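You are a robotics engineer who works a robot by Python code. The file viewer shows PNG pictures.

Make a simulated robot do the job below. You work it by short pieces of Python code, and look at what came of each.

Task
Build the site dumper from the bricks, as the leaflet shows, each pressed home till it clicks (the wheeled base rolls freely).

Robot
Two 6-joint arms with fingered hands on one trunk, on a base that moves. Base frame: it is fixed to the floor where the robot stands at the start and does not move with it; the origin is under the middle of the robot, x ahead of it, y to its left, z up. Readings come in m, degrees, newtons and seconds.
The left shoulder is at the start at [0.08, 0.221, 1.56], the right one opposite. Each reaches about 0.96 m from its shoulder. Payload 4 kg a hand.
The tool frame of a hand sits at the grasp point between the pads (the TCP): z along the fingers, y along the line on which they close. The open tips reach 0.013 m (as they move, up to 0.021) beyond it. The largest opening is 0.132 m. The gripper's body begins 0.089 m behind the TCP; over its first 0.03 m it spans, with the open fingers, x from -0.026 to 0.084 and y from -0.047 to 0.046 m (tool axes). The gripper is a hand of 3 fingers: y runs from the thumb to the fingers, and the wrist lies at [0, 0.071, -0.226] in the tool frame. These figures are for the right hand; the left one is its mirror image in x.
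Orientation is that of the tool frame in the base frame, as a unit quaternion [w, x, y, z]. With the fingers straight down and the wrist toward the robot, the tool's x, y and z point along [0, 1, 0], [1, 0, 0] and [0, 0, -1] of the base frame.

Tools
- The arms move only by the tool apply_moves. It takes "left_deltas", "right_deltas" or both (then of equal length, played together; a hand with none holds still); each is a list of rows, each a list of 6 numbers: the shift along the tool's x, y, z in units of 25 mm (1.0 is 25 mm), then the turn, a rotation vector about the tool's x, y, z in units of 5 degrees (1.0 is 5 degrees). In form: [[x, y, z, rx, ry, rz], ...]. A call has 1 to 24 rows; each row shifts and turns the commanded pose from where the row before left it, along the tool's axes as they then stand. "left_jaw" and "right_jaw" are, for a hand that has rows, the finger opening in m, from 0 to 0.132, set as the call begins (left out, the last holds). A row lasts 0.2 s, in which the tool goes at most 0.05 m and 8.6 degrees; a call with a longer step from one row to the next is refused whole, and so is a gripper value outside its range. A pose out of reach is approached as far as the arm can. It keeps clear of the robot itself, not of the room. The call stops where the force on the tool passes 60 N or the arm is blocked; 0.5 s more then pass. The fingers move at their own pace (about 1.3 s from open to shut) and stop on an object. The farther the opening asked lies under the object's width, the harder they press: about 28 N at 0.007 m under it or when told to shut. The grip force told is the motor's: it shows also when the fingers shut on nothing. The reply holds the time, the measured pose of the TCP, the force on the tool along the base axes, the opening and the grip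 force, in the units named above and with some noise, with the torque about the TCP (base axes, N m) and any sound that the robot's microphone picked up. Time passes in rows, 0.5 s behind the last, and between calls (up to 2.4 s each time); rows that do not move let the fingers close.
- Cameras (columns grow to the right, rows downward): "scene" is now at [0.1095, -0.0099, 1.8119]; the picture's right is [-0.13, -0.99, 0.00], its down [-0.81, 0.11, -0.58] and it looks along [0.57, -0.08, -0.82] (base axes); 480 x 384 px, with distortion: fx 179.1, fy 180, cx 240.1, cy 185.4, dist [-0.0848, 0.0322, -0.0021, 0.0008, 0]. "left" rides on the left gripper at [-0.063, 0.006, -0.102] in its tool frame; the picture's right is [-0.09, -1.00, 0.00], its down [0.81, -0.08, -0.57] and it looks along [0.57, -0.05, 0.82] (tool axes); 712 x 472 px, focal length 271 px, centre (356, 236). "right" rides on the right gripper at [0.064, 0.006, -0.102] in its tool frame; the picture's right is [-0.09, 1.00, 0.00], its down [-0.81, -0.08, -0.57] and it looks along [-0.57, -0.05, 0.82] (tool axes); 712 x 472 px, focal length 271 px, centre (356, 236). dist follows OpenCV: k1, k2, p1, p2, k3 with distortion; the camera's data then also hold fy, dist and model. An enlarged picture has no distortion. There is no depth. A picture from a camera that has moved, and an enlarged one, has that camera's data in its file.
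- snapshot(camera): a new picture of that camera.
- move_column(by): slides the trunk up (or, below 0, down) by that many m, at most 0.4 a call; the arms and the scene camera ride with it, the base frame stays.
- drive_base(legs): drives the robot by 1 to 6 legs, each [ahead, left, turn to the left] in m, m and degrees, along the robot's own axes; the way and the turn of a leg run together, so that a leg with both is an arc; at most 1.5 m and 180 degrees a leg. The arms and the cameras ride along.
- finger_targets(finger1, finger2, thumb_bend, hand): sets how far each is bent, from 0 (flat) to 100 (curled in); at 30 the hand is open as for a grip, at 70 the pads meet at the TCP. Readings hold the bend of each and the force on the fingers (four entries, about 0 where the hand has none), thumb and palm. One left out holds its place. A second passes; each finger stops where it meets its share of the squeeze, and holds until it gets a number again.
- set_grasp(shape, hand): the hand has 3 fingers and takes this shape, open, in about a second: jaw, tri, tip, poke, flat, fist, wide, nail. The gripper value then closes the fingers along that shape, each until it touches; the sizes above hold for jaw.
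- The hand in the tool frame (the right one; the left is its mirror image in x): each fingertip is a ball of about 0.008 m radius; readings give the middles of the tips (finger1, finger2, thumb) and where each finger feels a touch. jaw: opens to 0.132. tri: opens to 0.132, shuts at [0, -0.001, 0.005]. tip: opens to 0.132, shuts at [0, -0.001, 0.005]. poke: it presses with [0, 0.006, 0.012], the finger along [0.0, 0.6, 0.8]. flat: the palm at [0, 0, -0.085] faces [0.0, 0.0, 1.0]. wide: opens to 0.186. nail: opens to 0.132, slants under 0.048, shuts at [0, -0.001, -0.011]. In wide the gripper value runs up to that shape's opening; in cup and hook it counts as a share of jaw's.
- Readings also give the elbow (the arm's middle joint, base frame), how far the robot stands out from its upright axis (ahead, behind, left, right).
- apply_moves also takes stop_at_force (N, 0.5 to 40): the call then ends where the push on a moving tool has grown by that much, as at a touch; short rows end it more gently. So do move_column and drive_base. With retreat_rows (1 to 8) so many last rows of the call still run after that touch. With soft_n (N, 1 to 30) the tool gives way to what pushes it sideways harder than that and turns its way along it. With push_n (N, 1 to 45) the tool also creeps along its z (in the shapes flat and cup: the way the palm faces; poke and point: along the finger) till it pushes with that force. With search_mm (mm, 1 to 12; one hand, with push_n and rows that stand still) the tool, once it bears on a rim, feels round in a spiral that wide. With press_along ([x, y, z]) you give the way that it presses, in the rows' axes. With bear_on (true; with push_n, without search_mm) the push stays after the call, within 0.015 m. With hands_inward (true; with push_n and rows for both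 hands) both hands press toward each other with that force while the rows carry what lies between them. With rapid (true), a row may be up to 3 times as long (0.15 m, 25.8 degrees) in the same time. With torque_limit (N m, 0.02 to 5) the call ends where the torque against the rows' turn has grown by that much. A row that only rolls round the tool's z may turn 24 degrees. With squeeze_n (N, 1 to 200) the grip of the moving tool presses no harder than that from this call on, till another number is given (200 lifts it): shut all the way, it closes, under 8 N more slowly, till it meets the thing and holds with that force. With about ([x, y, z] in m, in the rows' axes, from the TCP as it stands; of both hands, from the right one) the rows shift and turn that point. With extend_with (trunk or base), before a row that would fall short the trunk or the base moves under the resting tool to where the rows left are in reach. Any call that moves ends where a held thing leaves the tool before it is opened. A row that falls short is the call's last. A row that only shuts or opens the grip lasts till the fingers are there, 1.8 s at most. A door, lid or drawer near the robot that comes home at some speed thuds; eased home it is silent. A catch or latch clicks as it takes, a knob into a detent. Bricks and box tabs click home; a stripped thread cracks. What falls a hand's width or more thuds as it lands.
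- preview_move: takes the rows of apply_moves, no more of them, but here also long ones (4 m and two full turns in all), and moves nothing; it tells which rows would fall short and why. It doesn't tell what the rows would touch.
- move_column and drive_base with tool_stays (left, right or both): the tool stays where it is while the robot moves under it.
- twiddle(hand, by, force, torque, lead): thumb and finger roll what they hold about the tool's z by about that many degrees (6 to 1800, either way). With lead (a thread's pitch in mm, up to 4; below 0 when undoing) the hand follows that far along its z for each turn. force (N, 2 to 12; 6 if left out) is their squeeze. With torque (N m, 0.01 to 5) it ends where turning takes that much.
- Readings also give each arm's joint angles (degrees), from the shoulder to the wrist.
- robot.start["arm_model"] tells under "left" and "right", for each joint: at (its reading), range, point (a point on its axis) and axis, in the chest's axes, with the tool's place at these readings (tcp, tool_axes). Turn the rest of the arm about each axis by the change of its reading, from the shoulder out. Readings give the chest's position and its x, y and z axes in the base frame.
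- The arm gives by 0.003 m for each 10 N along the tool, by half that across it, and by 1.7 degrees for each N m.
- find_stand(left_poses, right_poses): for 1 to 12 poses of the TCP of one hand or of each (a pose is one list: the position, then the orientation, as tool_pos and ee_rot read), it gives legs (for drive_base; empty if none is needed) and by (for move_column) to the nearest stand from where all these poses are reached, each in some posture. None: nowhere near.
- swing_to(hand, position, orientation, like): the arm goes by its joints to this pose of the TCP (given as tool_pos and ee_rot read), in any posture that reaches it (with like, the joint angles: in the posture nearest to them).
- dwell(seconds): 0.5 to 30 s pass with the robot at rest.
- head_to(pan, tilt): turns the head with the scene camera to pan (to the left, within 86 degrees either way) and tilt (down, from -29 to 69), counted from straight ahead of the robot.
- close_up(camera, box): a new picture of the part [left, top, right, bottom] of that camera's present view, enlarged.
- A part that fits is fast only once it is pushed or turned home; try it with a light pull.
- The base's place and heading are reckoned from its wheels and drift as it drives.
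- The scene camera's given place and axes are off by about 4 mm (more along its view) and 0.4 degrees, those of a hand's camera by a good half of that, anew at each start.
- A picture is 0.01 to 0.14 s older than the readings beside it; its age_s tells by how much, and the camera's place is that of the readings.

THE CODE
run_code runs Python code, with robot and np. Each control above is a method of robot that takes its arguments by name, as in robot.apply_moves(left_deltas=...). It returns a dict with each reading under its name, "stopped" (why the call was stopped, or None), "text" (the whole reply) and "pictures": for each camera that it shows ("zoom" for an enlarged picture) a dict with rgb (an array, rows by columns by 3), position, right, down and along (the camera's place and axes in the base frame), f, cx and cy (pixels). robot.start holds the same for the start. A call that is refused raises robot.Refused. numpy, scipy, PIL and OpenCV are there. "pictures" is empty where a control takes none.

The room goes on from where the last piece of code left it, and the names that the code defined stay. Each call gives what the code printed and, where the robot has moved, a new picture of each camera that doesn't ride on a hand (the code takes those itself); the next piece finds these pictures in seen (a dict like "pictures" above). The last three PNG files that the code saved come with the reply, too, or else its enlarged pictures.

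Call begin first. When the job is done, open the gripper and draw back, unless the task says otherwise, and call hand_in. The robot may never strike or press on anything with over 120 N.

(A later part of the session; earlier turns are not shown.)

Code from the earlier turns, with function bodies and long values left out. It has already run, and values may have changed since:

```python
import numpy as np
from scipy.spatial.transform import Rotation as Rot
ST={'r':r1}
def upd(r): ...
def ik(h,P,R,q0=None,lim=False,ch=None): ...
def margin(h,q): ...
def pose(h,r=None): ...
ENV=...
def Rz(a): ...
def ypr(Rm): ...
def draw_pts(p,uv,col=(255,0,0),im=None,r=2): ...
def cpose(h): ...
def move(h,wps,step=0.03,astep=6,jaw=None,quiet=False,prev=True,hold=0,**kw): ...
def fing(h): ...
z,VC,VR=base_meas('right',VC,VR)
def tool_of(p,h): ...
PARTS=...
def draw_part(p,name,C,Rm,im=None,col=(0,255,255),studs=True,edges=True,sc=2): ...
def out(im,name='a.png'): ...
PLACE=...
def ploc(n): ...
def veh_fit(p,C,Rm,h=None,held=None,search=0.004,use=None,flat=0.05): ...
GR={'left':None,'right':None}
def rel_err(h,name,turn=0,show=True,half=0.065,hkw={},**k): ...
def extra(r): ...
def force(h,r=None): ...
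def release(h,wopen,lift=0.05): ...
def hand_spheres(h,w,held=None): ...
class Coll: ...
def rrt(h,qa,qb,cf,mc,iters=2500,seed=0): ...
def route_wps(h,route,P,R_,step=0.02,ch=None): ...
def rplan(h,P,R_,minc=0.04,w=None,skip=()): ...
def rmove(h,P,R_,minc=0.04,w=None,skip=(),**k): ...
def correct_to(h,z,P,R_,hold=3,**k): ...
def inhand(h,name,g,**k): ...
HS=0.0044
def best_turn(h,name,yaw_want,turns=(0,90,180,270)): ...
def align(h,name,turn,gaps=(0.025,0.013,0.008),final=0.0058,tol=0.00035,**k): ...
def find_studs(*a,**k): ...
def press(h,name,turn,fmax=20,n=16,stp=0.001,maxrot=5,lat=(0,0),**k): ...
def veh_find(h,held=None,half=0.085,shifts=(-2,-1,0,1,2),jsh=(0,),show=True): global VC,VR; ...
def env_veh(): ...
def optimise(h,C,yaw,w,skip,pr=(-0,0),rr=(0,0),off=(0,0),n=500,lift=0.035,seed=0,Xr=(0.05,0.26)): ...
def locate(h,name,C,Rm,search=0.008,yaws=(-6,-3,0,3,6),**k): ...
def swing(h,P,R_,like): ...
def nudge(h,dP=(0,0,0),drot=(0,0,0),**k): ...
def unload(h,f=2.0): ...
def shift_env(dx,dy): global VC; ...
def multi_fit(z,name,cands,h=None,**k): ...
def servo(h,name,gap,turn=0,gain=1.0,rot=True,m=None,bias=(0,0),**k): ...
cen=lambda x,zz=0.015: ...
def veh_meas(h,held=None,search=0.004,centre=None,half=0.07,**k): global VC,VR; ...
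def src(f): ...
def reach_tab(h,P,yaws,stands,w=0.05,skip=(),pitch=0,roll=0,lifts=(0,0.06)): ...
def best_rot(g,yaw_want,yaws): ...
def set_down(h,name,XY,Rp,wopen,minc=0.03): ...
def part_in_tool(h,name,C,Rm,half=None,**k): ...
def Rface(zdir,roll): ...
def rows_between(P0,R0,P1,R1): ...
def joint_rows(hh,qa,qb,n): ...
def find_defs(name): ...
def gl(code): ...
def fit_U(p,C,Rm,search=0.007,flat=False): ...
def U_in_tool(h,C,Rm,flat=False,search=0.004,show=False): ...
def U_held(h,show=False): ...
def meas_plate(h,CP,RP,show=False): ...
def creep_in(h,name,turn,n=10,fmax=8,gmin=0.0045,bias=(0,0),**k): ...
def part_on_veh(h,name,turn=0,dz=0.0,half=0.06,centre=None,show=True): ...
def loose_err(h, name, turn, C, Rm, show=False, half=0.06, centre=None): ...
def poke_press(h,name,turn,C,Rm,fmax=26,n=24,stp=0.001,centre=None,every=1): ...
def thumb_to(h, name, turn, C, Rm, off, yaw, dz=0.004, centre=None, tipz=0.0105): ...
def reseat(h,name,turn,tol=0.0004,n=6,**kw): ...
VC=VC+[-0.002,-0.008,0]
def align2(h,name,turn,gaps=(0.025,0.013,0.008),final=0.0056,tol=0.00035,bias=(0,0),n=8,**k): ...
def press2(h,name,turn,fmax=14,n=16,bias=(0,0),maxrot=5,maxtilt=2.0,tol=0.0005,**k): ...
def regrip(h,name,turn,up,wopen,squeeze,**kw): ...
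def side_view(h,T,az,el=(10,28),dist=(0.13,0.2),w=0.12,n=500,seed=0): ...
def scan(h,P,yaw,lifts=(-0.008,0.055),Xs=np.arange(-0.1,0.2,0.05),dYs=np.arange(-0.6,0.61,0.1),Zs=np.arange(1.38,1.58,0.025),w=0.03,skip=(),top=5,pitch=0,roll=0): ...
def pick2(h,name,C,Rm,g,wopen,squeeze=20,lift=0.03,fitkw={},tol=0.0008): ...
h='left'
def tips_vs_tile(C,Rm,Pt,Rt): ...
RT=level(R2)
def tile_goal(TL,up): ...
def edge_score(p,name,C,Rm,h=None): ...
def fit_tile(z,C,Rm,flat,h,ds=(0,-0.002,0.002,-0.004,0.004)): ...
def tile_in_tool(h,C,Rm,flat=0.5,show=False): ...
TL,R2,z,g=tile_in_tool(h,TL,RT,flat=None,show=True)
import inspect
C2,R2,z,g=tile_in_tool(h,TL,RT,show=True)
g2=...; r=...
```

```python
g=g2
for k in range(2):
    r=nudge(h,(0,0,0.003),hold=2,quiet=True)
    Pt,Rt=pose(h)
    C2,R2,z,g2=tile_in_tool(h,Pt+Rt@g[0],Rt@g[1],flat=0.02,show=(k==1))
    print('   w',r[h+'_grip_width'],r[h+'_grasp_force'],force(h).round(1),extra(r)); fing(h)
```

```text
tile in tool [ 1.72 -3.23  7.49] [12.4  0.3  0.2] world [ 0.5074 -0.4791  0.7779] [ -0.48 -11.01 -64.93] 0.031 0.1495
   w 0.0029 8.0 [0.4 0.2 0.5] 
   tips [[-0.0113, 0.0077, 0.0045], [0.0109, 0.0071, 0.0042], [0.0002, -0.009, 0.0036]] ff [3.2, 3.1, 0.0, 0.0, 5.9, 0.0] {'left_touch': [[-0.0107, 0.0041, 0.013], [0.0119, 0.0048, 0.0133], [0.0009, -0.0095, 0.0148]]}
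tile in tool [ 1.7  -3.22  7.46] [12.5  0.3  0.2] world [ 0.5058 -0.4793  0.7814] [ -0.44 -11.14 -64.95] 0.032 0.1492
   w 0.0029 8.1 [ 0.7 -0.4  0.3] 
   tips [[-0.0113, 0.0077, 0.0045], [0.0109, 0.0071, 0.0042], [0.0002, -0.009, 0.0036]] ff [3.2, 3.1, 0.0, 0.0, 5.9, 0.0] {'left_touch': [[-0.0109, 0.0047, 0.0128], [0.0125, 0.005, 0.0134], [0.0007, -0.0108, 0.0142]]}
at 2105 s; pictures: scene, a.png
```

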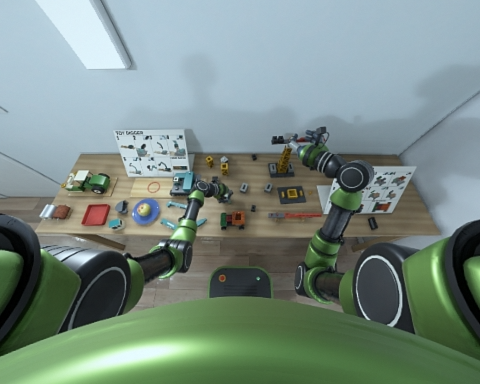

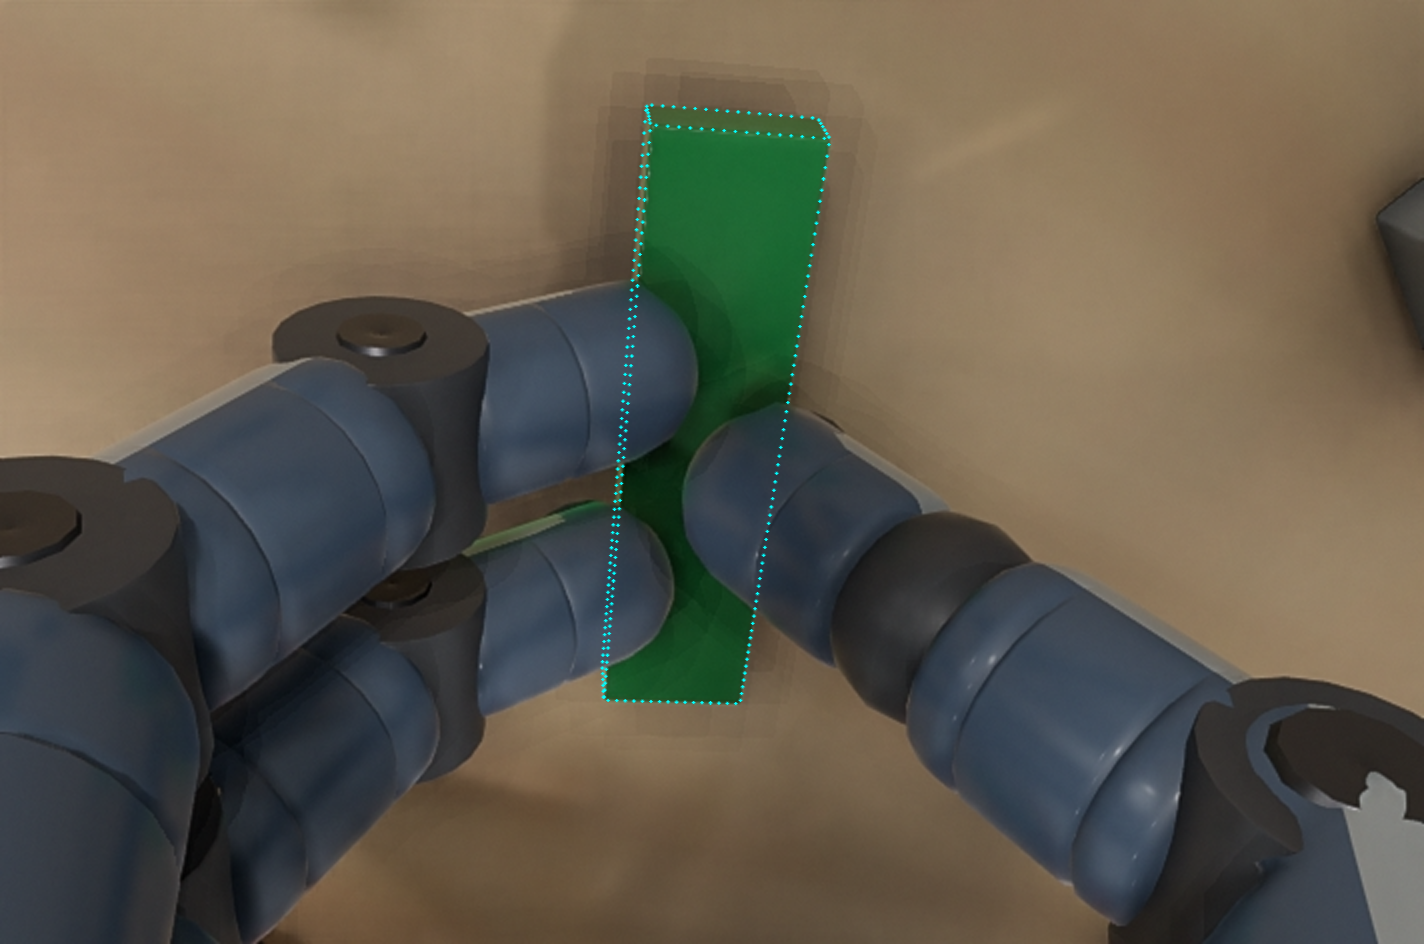

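```python
g=g2
r=upd(robot.dwell(seconds=4))
def chk(show=False):
    Pt,Rt=pose(h)
    C2,R2,z,g2=tile_in_tool(h,Pt+Rt@g[0],Rt@g[1],flat=0.02,show=show)
    r=ST['r']; print('   w',r[h+'_grip_width'],r[h+'_grasp_force'],force(h).round(1),r[h+'_finger forces'],extra(r)); return g2
chk()
nudge(h,(0,0,0.008),hold=1,quiet=True)
nudge(h,(0,0,-0.006),hold=1,quiet=True)
nudge(h,(0,-0.008,0),hold=1,quiet=True)
nudge(h,(0,0.008,0),hold=1,quiet=True)
g2=chk(True)
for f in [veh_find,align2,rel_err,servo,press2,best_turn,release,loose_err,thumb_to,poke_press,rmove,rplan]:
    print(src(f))
```

```text
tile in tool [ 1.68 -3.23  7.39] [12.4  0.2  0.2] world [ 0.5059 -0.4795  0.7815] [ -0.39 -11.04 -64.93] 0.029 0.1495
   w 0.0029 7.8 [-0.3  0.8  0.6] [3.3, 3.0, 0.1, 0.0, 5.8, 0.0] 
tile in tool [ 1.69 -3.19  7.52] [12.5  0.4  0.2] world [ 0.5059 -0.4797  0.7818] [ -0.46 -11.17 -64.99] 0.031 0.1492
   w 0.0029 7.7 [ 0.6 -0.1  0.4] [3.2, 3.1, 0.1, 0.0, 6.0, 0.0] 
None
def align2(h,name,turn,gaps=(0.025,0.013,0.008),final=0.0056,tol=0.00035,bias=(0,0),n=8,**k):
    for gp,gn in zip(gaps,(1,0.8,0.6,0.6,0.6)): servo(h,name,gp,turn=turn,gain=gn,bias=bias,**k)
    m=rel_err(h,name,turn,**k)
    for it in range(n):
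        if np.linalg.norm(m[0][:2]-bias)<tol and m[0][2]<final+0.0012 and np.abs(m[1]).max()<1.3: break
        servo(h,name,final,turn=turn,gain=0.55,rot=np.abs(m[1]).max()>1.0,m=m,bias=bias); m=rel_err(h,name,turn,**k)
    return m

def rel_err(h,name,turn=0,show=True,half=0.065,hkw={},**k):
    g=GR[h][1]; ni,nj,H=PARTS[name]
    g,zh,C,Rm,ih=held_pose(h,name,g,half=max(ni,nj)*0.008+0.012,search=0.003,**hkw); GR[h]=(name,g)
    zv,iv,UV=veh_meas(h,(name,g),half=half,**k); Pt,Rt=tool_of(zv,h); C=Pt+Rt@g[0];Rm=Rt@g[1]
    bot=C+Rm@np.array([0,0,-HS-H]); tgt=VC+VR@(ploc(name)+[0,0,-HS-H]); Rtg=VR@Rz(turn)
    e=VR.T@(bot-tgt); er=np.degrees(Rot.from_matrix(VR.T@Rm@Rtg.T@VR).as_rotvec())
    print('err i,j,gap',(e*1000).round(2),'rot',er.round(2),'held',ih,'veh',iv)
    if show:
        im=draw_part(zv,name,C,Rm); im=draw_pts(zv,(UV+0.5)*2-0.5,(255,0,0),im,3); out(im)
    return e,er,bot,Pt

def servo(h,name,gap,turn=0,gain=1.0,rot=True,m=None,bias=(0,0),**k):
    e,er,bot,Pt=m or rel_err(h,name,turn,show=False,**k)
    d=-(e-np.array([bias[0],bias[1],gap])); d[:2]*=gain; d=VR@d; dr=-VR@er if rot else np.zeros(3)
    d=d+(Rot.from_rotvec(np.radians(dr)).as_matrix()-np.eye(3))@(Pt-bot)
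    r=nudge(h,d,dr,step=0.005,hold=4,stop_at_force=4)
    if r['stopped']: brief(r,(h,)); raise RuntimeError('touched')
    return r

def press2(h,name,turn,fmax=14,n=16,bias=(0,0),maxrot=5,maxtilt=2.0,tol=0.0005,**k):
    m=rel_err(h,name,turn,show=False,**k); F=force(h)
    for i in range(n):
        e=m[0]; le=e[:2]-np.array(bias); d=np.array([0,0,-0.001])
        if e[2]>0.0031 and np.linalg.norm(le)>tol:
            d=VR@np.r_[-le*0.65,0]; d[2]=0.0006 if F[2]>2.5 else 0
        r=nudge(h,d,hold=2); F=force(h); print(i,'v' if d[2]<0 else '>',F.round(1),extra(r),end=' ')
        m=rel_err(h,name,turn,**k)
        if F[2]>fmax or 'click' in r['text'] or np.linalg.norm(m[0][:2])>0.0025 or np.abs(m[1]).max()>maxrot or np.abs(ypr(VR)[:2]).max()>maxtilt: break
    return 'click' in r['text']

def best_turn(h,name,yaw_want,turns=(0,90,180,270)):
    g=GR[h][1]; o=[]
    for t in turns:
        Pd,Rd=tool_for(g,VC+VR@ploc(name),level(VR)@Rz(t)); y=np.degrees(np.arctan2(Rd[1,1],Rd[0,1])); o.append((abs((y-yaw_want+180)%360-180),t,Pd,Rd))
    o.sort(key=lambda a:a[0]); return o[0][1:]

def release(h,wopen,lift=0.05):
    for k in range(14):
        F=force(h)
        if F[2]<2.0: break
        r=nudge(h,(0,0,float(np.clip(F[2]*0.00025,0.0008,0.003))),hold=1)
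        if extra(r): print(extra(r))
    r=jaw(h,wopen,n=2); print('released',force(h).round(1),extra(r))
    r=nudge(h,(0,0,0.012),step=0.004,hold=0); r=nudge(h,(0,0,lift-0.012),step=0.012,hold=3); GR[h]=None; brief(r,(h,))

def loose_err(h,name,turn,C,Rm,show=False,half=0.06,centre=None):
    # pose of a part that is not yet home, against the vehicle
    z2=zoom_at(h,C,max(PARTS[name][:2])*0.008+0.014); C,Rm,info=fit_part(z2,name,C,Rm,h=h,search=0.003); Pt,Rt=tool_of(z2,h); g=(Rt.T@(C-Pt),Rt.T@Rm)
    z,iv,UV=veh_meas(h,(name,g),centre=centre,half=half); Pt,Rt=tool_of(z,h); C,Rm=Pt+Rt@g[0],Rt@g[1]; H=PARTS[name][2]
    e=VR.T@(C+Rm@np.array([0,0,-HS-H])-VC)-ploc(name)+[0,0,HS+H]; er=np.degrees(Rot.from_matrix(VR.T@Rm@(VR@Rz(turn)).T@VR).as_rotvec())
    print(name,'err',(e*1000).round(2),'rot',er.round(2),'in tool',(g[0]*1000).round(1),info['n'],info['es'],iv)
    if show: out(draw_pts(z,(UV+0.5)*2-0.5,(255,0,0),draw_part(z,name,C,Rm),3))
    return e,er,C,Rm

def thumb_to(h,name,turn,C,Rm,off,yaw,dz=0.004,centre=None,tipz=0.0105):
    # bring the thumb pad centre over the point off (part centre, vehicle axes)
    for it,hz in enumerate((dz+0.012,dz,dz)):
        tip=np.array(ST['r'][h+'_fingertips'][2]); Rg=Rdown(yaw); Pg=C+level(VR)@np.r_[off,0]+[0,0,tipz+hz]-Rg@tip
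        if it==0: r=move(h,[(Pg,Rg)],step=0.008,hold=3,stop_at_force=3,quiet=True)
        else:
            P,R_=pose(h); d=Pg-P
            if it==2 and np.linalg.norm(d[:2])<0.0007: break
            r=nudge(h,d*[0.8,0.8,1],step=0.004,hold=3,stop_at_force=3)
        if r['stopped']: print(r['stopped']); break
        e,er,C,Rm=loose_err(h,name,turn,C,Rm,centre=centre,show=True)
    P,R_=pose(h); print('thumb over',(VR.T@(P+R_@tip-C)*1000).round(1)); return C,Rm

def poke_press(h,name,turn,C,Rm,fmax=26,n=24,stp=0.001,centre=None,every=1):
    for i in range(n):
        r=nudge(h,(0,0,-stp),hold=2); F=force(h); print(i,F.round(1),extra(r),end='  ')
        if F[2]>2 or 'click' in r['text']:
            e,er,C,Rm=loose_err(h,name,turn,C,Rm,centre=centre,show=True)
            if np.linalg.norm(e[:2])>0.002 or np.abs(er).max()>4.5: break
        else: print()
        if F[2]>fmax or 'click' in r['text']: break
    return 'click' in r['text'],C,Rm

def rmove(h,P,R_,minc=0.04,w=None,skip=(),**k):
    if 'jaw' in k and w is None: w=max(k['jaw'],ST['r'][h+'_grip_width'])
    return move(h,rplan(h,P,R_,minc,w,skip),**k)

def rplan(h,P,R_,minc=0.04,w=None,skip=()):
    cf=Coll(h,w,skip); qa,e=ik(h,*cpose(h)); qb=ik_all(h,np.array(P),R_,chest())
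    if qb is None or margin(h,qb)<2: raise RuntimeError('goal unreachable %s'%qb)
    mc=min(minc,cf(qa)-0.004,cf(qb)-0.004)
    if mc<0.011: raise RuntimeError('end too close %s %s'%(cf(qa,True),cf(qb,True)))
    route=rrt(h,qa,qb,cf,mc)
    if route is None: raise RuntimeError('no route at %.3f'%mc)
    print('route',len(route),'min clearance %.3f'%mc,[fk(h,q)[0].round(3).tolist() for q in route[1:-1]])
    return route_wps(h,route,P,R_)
at 2112 s; pictures: scene, a.png
```

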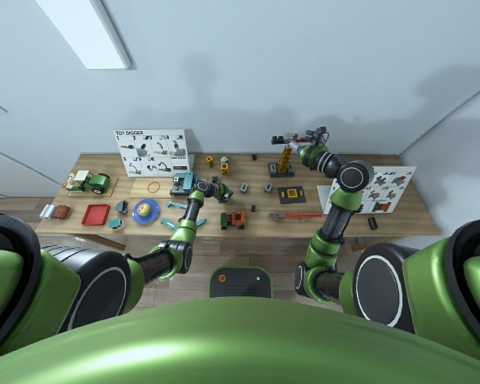

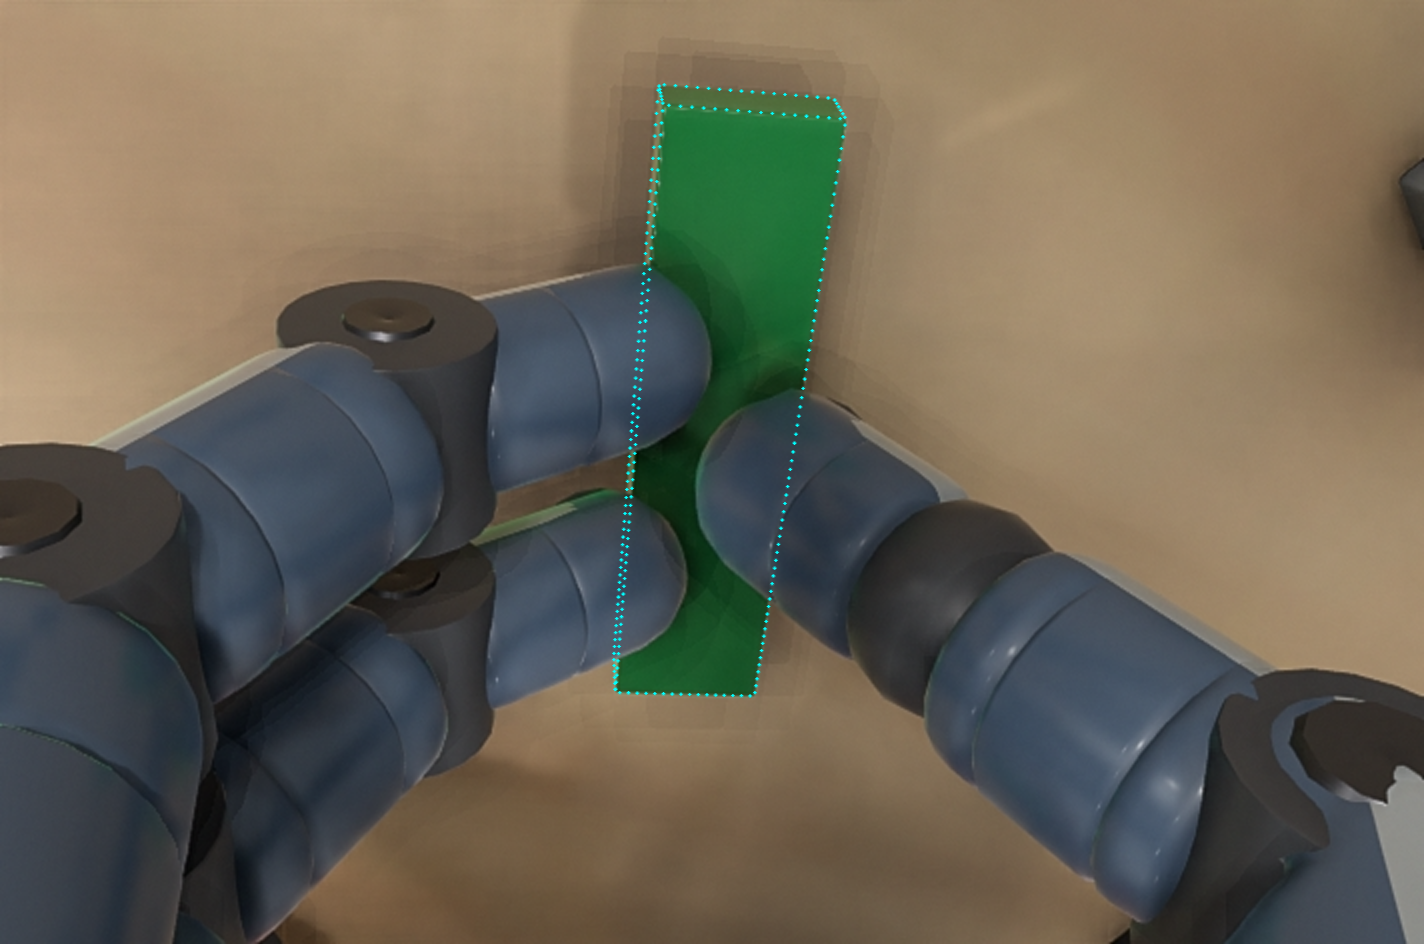

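```python
g=g2; GR['left']=('tile',g); ENV.pop('tile',None)
for f in ['veh_find','held_pose','veh_meas','cen']:
    d=find_defs(f); print(d[-1][1] if d else None)
print(VC,ypr(VR),ploc('tile'),PLACE['tile'],PARTS['tile'],list(ENV.keys()))
t,Pd,Rd=best_turn(h,'tile',92); print(t,Pd,Rd, ik(h,Pd,Rd), ik(h,*cpose(h)))
```

```text
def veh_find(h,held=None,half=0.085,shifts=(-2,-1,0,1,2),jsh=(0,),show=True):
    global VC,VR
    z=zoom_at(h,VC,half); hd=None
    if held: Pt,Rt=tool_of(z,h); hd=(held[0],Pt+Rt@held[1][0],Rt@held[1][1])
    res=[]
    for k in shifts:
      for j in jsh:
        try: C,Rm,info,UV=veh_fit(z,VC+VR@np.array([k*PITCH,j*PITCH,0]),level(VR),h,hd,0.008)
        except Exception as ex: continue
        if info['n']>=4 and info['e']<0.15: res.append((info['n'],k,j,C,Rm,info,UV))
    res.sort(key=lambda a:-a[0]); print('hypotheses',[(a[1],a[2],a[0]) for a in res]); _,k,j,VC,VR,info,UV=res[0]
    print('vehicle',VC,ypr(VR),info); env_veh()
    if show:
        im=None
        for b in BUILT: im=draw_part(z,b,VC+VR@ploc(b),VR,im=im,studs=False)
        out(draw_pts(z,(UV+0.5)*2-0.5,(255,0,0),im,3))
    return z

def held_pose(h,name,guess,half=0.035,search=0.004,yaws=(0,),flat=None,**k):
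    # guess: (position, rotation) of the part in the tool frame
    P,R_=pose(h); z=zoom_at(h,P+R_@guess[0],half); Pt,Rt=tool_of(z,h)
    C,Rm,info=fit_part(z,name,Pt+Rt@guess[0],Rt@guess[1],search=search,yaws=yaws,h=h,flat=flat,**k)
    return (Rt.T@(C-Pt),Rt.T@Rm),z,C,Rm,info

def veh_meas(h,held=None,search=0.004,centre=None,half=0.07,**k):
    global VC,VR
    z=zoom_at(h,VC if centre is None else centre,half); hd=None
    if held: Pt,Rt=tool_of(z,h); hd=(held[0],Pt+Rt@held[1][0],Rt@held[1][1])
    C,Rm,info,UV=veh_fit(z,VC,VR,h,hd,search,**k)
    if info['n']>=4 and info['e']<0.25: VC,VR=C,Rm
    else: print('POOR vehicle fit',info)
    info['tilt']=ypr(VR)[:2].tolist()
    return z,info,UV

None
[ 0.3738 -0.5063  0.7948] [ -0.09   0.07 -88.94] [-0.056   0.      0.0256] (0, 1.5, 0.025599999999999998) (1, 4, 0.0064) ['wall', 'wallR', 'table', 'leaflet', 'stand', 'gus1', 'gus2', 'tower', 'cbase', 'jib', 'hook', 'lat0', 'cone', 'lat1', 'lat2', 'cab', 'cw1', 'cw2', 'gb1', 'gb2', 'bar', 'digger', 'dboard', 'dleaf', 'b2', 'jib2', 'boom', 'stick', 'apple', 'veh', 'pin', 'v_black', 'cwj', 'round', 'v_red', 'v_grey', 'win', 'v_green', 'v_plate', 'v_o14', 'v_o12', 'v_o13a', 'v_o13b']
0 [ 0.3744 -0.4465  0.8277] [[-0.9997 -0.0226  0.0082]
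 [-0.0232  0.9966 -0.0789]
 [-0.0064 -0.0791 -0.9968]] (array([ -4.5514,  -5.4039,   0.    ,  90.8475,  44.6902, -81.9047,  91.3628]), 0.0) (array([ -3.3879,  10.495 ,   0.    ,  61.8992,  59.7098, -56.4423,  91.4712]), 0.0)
at 2112 s; pictures: none, as the robot has not moved
```

```python
P0,R0=cpose(h)
Pup=np.r_[P0[:2],Pd[2]+0.035]
cf=Coll(h,0.01)
from scipy.spatial.transform import Slerp
sl=Slerp([0,1],Rot.from_matrix([R0,Rd]))
for s in np.linspace(0,1,6):
    P=Pup*(1-s)+(Pd+[0,0,0.035])*s; q,e=ik(h,P,sl(s).as_matrix()); print(s,cf(q,True),margin(h,q))
r=move(h,[(Pup,R0)],step=0.006,astep=1.5,hold=2,quiet=True)
g2=chk()
if abs(g2[0][2]-g[0][2])<0.001:
    r=move(h,[(Pd+[0,0,0.035],Rd)],step=0.006,astep=1.5,hold=3,stop_at_force=4)
    g2=chk()
    z=veh_find(h,GR[h])
```

```text
0.0 (0.068, 'v_o14', 'tip', 0.292, 0.275) 50.78043208735028
0.2 (0.044, 'v_o14', 'tip', 0.292, 0.26) 45.90671463163453
0.4 (0.028, 'v_o14', 'tip', 0.292, 0.244) 41.2501404780793
0.6000000000000001 (0.019, 'v_red', 'tip', 0.292, 0.228) 36.847284229675495
0.8 (0.019, 'v_red', 'tip', 0.292, 0.212) 32.722568118631514
1.0 (0.021, 'v_green', 'tip', 0.292, 0.195) 28.89015650982671
tile in tool [ 1.66 -3.17  7.38] [12.4  0.6  0.2] world [ 0.5055 -0.4795  0.8554] [ -0.72 -11.   -64.97] 0.04 0.1494
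   w 0.0029 8.0 [ 0.5  0.4 -0.8] [3.1, 3.1, 0.0, 0.0, 5.9, 0.1] 
t=2121.7 stop=None
 left P=[ 0.3757 -0.4455  0.8619] F=[ 0.4 -0.   0.4] M=[0.02 0.01 0.01] w=0.0029 g=8.7 q=[-4.4, -6.3, 0.0, 97.6, 44.3, -86.2, 95.1]
tile in tool [ 0.69 -2.98  4.52] [11.1 -2.   0. ] world [ 0.3761 -0.4497  0.8575] [  2.5    1.27 -88.51] 0.063 0.1477
   w 0.0029 8.7 [ 0.4 -0.   0.4] [3.0, 3.1, 0.0, 0.1, 5.8, 0.0] 
hypotheses [(0, 0, 17), (-1, 0, 8), (1, 0, 8), (2, 0, 4)]
vehicle [ 0.3738 -0.5068  0.7977] [ -0.07   0.54 -89.51] {'n': 17, 'e': 0.154}
at 2122 s; pictures: scene, a.png
```

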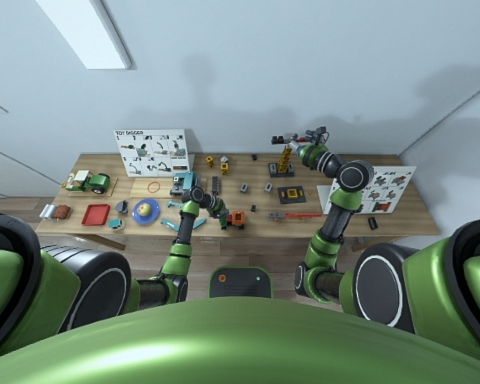

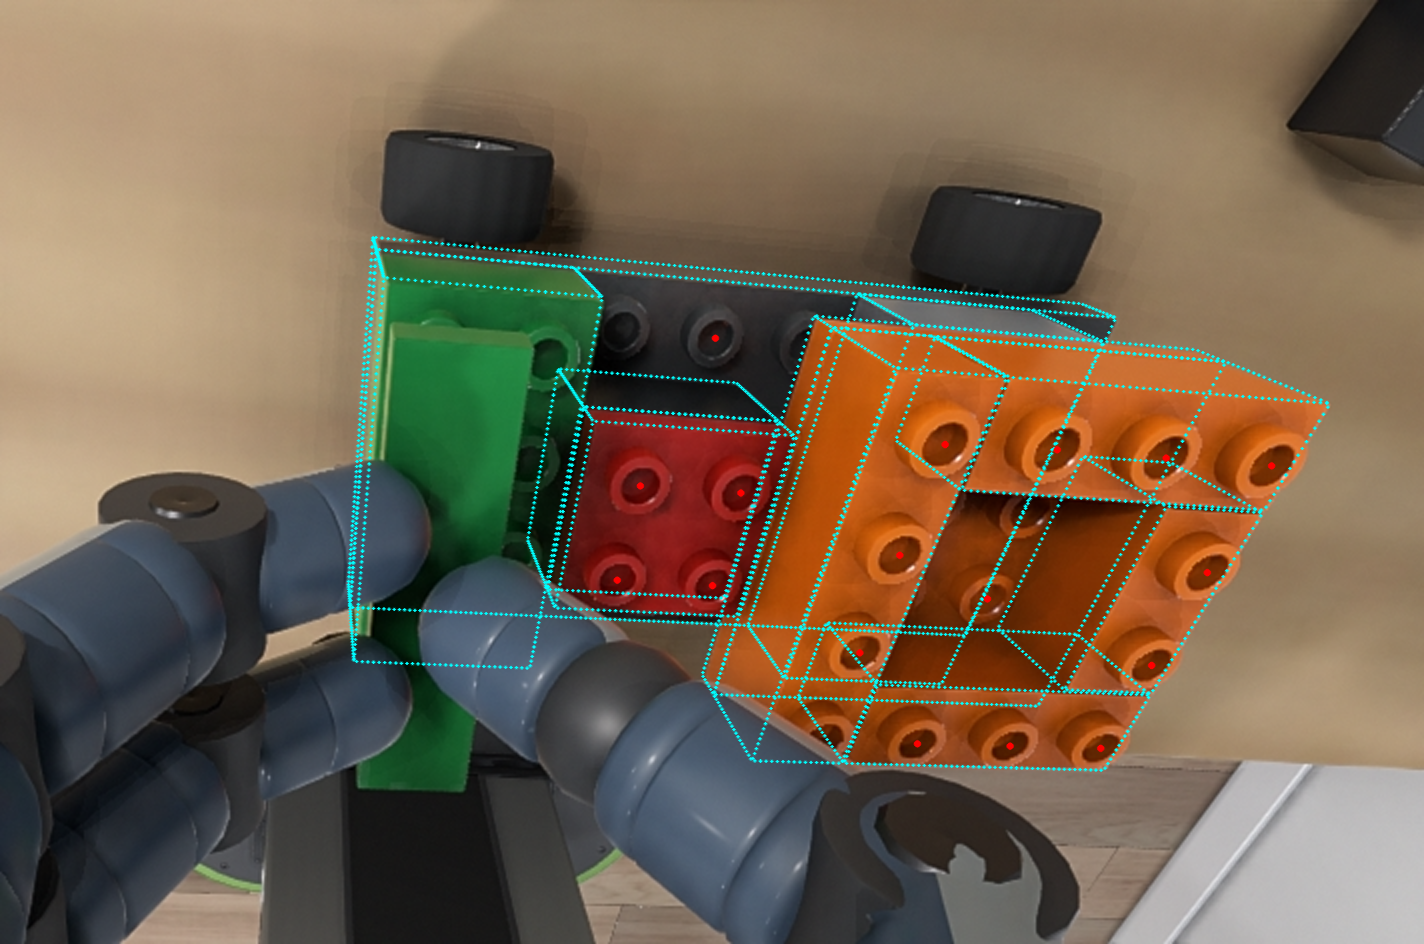

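```python
gFix=g
def rel_err_fix(h,name,turn=0,show=True,half=0.06,**k):
    g=GR[h][1]; ni,nj,H=PARTS[name]
    zv,iv,UV=veh_meas(h,(name,g),half=half,**k); Pt,Rt=tool_of(zv,h); C=Pt+Rt@g[0];Rm=Rt@g[1]
    bot=C+Rm@np.array([0,0,-HS-H]); tgt=VC+VR@(ploc(name)+[0,0,-HS-H]); Rtg=VR@Rz(turn)
    e=VR.T@(bot-tgt); er=np.degrees(Rot.from_matrix(VR.T@Rm@Rtg.T@VR).as_rotvec())
    print('err i,j,gap',(e*1000).round(2),'rot',er.round(2),'veh',iv)
    if show:
        im=draw_part(zv,name,C,Rm,studs=False); im=draw_pts(zv,(UV+0.5)*2-0.5,(255,0,0),im,3); out(im)
    return e,er,bot,Pt
m=rel_err_fix(h,'tile',0,centre=cen(-0.025,0.025),half=0.06)
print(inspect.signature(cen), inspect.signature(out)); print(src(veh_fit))
```

```text
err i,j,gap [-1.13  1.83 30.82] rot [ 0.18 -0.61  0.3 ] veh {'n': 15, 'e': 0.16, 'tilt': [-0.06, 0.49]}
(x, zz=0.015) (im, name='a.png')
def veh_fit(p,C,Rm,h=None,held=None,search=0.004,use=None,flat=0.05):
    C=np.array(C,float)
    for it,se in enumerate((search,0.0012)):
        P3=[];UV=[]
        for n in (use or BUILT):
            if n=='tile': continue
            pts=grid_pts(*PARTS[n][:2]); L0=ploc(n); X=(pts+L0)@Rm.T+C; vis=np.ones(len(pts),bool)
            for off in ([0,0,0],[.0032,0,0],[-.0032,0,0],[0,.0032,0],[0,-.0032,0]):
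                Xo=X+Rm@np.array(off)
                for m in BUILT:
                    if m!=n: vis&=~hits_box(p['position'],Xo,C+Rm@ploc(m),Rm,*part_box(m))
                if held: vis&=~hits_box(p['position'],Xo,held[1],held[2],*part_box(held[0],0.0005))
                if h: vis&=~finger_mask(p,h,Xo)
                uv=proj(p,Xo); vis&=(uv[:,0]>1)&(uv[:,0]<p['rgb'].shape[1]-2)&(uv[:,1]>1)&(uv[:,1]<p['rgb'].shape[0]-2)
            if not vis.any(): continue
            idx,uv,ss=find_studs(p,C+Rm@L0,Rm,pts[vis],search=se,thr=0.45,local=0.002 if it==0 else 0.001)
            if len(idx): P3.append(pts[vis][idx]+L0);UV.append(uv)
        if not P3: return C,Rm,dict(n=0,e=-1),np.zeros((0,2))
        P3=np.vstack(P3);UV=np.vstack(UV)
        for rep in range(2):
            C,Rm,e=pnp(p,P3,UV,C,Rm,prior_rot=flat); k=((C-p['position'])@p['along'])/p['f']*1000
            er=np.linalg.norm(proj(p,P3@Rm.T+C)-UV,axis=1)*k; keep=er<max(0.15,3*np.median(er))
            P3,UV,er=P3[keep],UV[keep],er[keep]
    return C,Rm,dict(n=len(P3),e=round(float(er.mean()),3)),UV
at 2122 s; pictures: a.png
```

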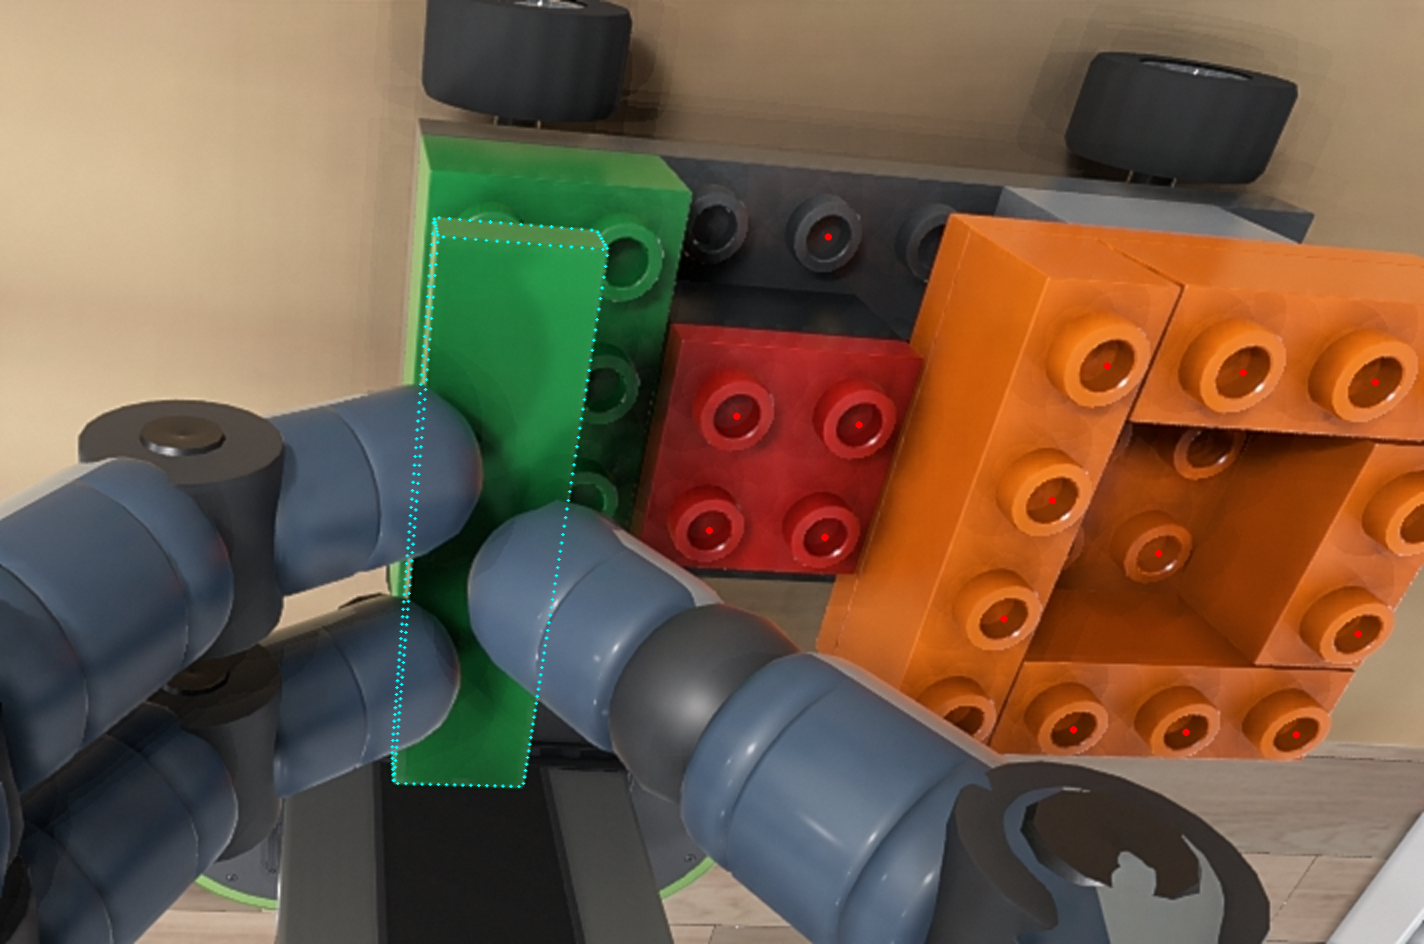

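```python
rel_err_orig=rel_err
def rel_err_sw(h,name,turn=0,show=True,**k):
    return (rel_err_fix if name=='tile' else rel_err_orig)(h,name,turn,show=show,**k)
rel_err=rel_err_sw
KW=dict(centre=None,half=0.055,use=['green','red','black','o14','o13a','o13b'])
KW['centre']=cen(-0.03,0.025)
m=align2(h,'tile',0,gaps=(0.02,0.012,0.008),**KW)
```

```text
err i,j,gap [-1.14  1.81 30.81] rot [ 0.14 -0.62  0.35] veh {'n': 11, 'e': 0.153, 'tilt': [-0.03, 0.51]}
err i,j,gap [ 0.41  0.47 19.92] rot [ 0.16 -0.23 -0.13] veh {'n': 9, 'e': 0.129, 'tilt': [-0.03, 0.6]}
err i,j,gap [-0.05 -0.35 12.22] rot [ 0.24 -0.1  -0.15] veh {'n': 11, 'e': 0.174, 'tilt': [-0.25, 0.55]}
err i,j,gap [-0.14 -0.7   8.25] rot [-0.37  0.35  0.22] veh {'n': 11, 'e': 0.181, 'tilt': [-0.11, 0.43]}
err i,j,gap [ 0.29 -0.25  5.41] rot [-0.36  0.29  0.2 ] veh {'n': 11, 'e': 0.188, 'tilt': [-0.1, 0.54]}
err i,j,gap [ 0.23 -0.23  5.45] rot [-0.4   0.34  0.19] veh {'n': 11, 'e': 0.19, 'tilt': [-0.06, 0.49]}
at 2128 s; pictures: scene, a.png
```

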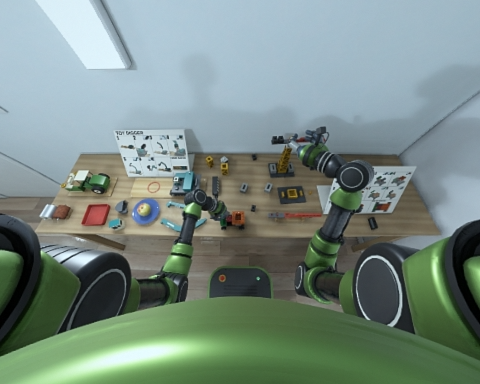

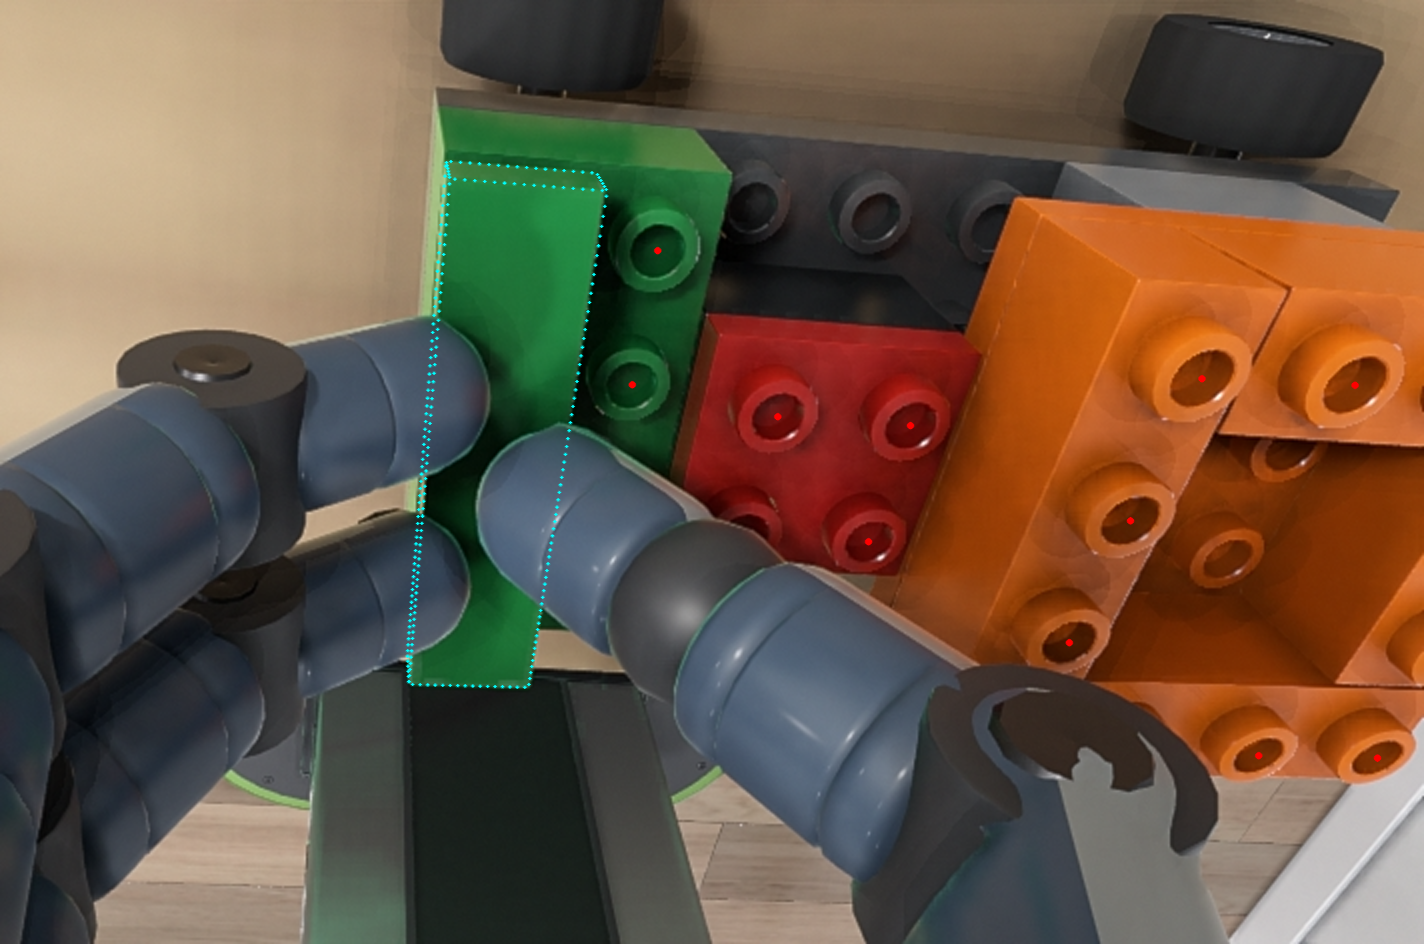

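```python
ok=press2(h,'tile',0,fmax=4.5,n=7,**KW); fing(h); print(ok)
```

```text
err i,j,gap [ 0.23 -0.23  5.45] rot [-0.4   0.34  0.19] veh {'n': 11, 'e': 0.189, 'tilt': [-0.06, 0.49]}
0 v [ 0.   0.9 -0.8]  err i,j,gap [-0.48  0.37  4.41] rot [-0.42  0.35  0.21] veh {'n': 9, 'e': 0.167, 'tilt': [-0.2, 0.43]}
1 > [-0.1  0.9  0.7]  err i,j,gap [-0.36  0.68  4.49] rot [-0.45  0.38  0.2 ] veh {'n': 8, 'e': 0.116, 'tilt': [-0.15, 0.4]}
2 > [-1.1  0.8  0.4]  err i,j,gap [-0.19  0.52  4.9 ] rot [-0.41  0.38  0.19] veh {'n': 9, 'e': 0.161, 'tilt': [-0.19, 0.41]}
3 > [-0.8  0.3 -0.5]  err i,j,gap [-0.01 -0.68  4.28] rot [-0.39  0.32  0.2 ] veh {'n': 11, 'e': 0.189, 'tilt': [-0.1, 0.52]}
4 > [-0.1 -0.2 -0.5]  err i,j,gap [0.21 0.28 4.16] rot [-0.37  0.33  0.23] veh {'n': 9, 'e': 0.175, 'tilt': [-0.08, 0.42]}
5 v [ 1.2  0.5 -0.7]  err i,j,gap [0.53 0.04 3.03] rot [-0.4   0.34  0.22] veh {'n': 9, 'e': 0.17, 'tilt': [-0.17, 0.41]}
6 v [ 1.  -0.3 -0.1]  err i,j,gap [0.48 0.1  3.04] rot [-0.38  0.32  0.22] veh {'n': 9, 'e': 0.172, 'tilt': [-0.18, 0.43]}
   tips [[-0.0121, 0.0069, 0.0051], [0.012, 0.0069, 0.0055], [0.0002, -0.009, 0.0036]] ff [3.1, 2.9, 0.0, 0.0, 6.3, 0.0] {'left_touch': [[-0.013, 0.0065, 0.0126], [0.0112, 0.0062, 0.0128], [-0.0033, -0.0105, 0.0143]]}
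False
at 2133 s; pictures: scene, a.png
```

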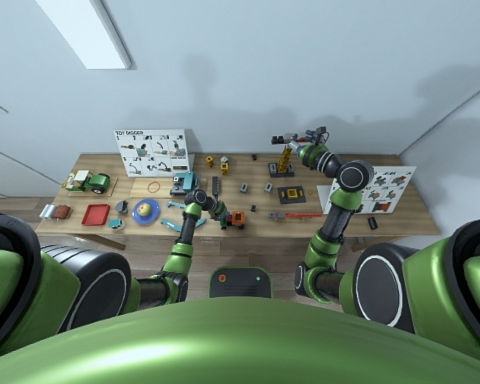

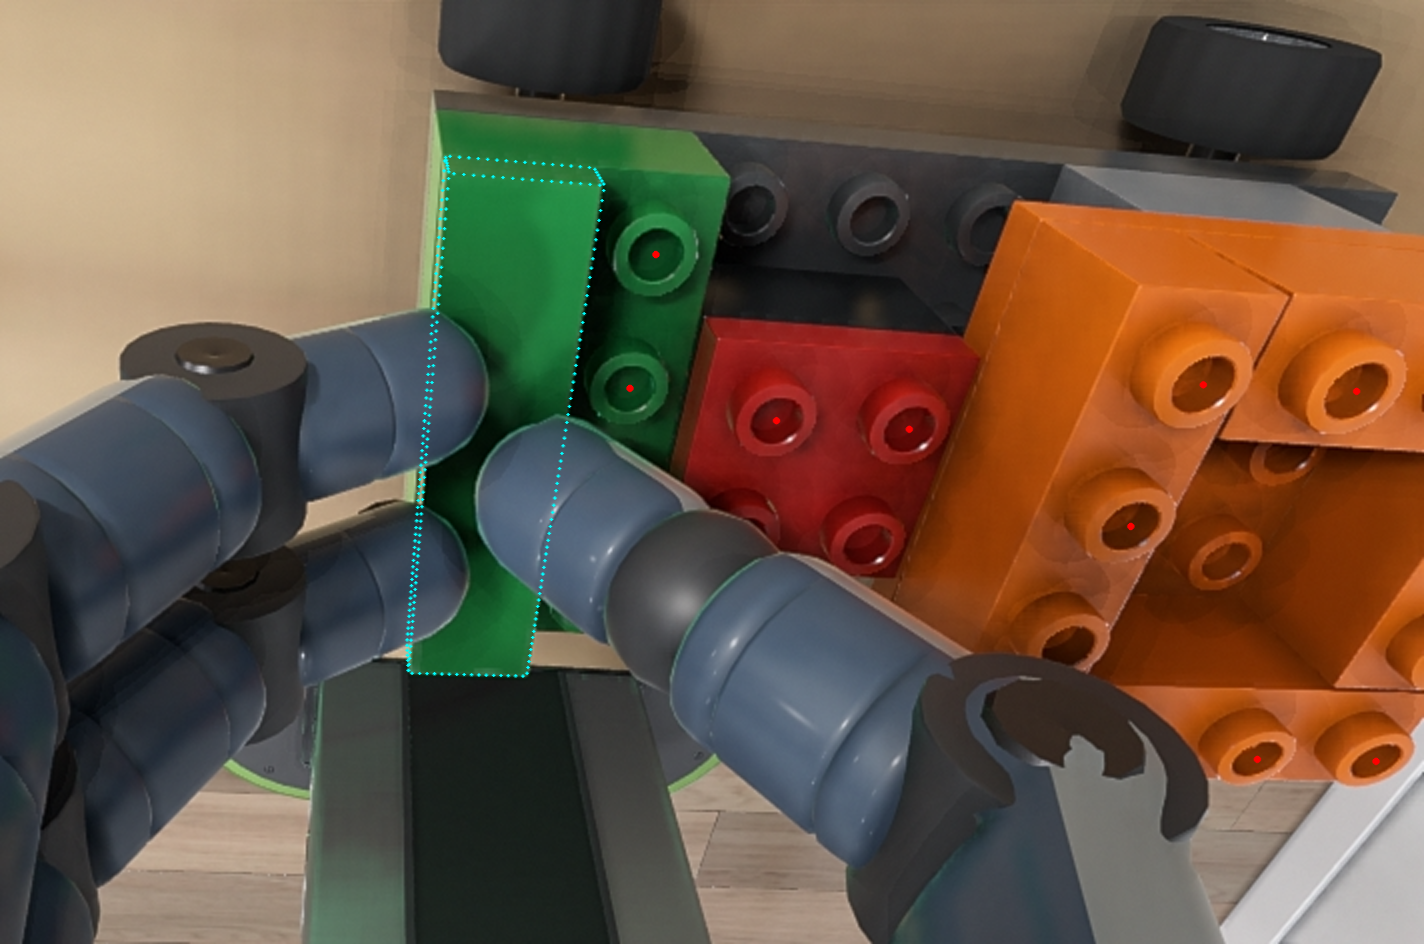

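```python
for i in range(8):
    r=nudge(h,(0,0,-0.001),hold=2); F=force(h); print(i,F.round(1),extra(r),r[h+'_finger forces'],r[h+'_grip_width'],end=' ')
    m=rel_err(h,'tile',0,**KW)
    if F[2]>8 or 'click' in r['text'] or abs(ypr(VR)[0])>1.5 or abs(ypr(VR)[1])>1.8: break
fing(h)
```

```text
0 [-0.1 -0.8  0.7]  [3.4, 2.8, 0.0, 0.0, 6.7, 0.0] 0.0029 err i,j,gap [0.54 0.03 2.72] rot [-0.33  0.32  0.22] veh {'n': 9, 'e': 0.172, 'tilt': [-0.19, 0.43]}
1 [0.  0.4 3.9]  [3.9, 3.2, 0.0, 0.0, 8.1, 0.0] 0.003 err i,j,gap [ 0.59 -0.01  2.56] rot [-0.24  0.26  0.24] veh {'n': 9, 'e': 0.175, 'tilt': [-0.21, 0.46]}
2 [-0.3 -1.2  3.3]  [4.0, 3.2, 0.0, 0.0, 8.1, 0.0] 0.003 err i,j,gap [0.56 0.   2.6 ] rot [-0.26  0.25  0.24] veh {'n': 9, 'e': 0.171, 'tilt': [-0.21, 0.46]}
3 [0.  0.  6.4]  [4.3, 3.8, 0.1, 0.1, 9.4, 0.1] 0.003 err i,j,gap [ 0.62 -0.01  2.47] rot [-0.28  0.22  0.22] veh {'n': 9, 'e': 0.17, 'tilt': [-0.15, 0.49]}
4 [-1.3  0.3  9.2]  [5.0, 4.4, 0.1, 0.1, 10.7, 0.0] 0.0031 err i,j,gap [0.66 0.04 2.43] rot [-0.28  0.18  0.2 ] veh {'n': 9, 'e': 0.173, 'tilt': [-0.15, 0.49]}
   tips [[-0.0118, 0.0078, 0.0039], [0.012, 0.0069, 0.0055], [0.0002, -0.009, 0.0036]] ff [5.0, 4.4, 0.1, 0.1, 10.7, 0.0] {'left_touch': [[-0.0122, 0.0067, 0.012], [0.0109, 0.0066, 0.0128], [-0.0032, -0.0106, 0.0144]]}
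at 2137 s; pictures: scene, a.png
```

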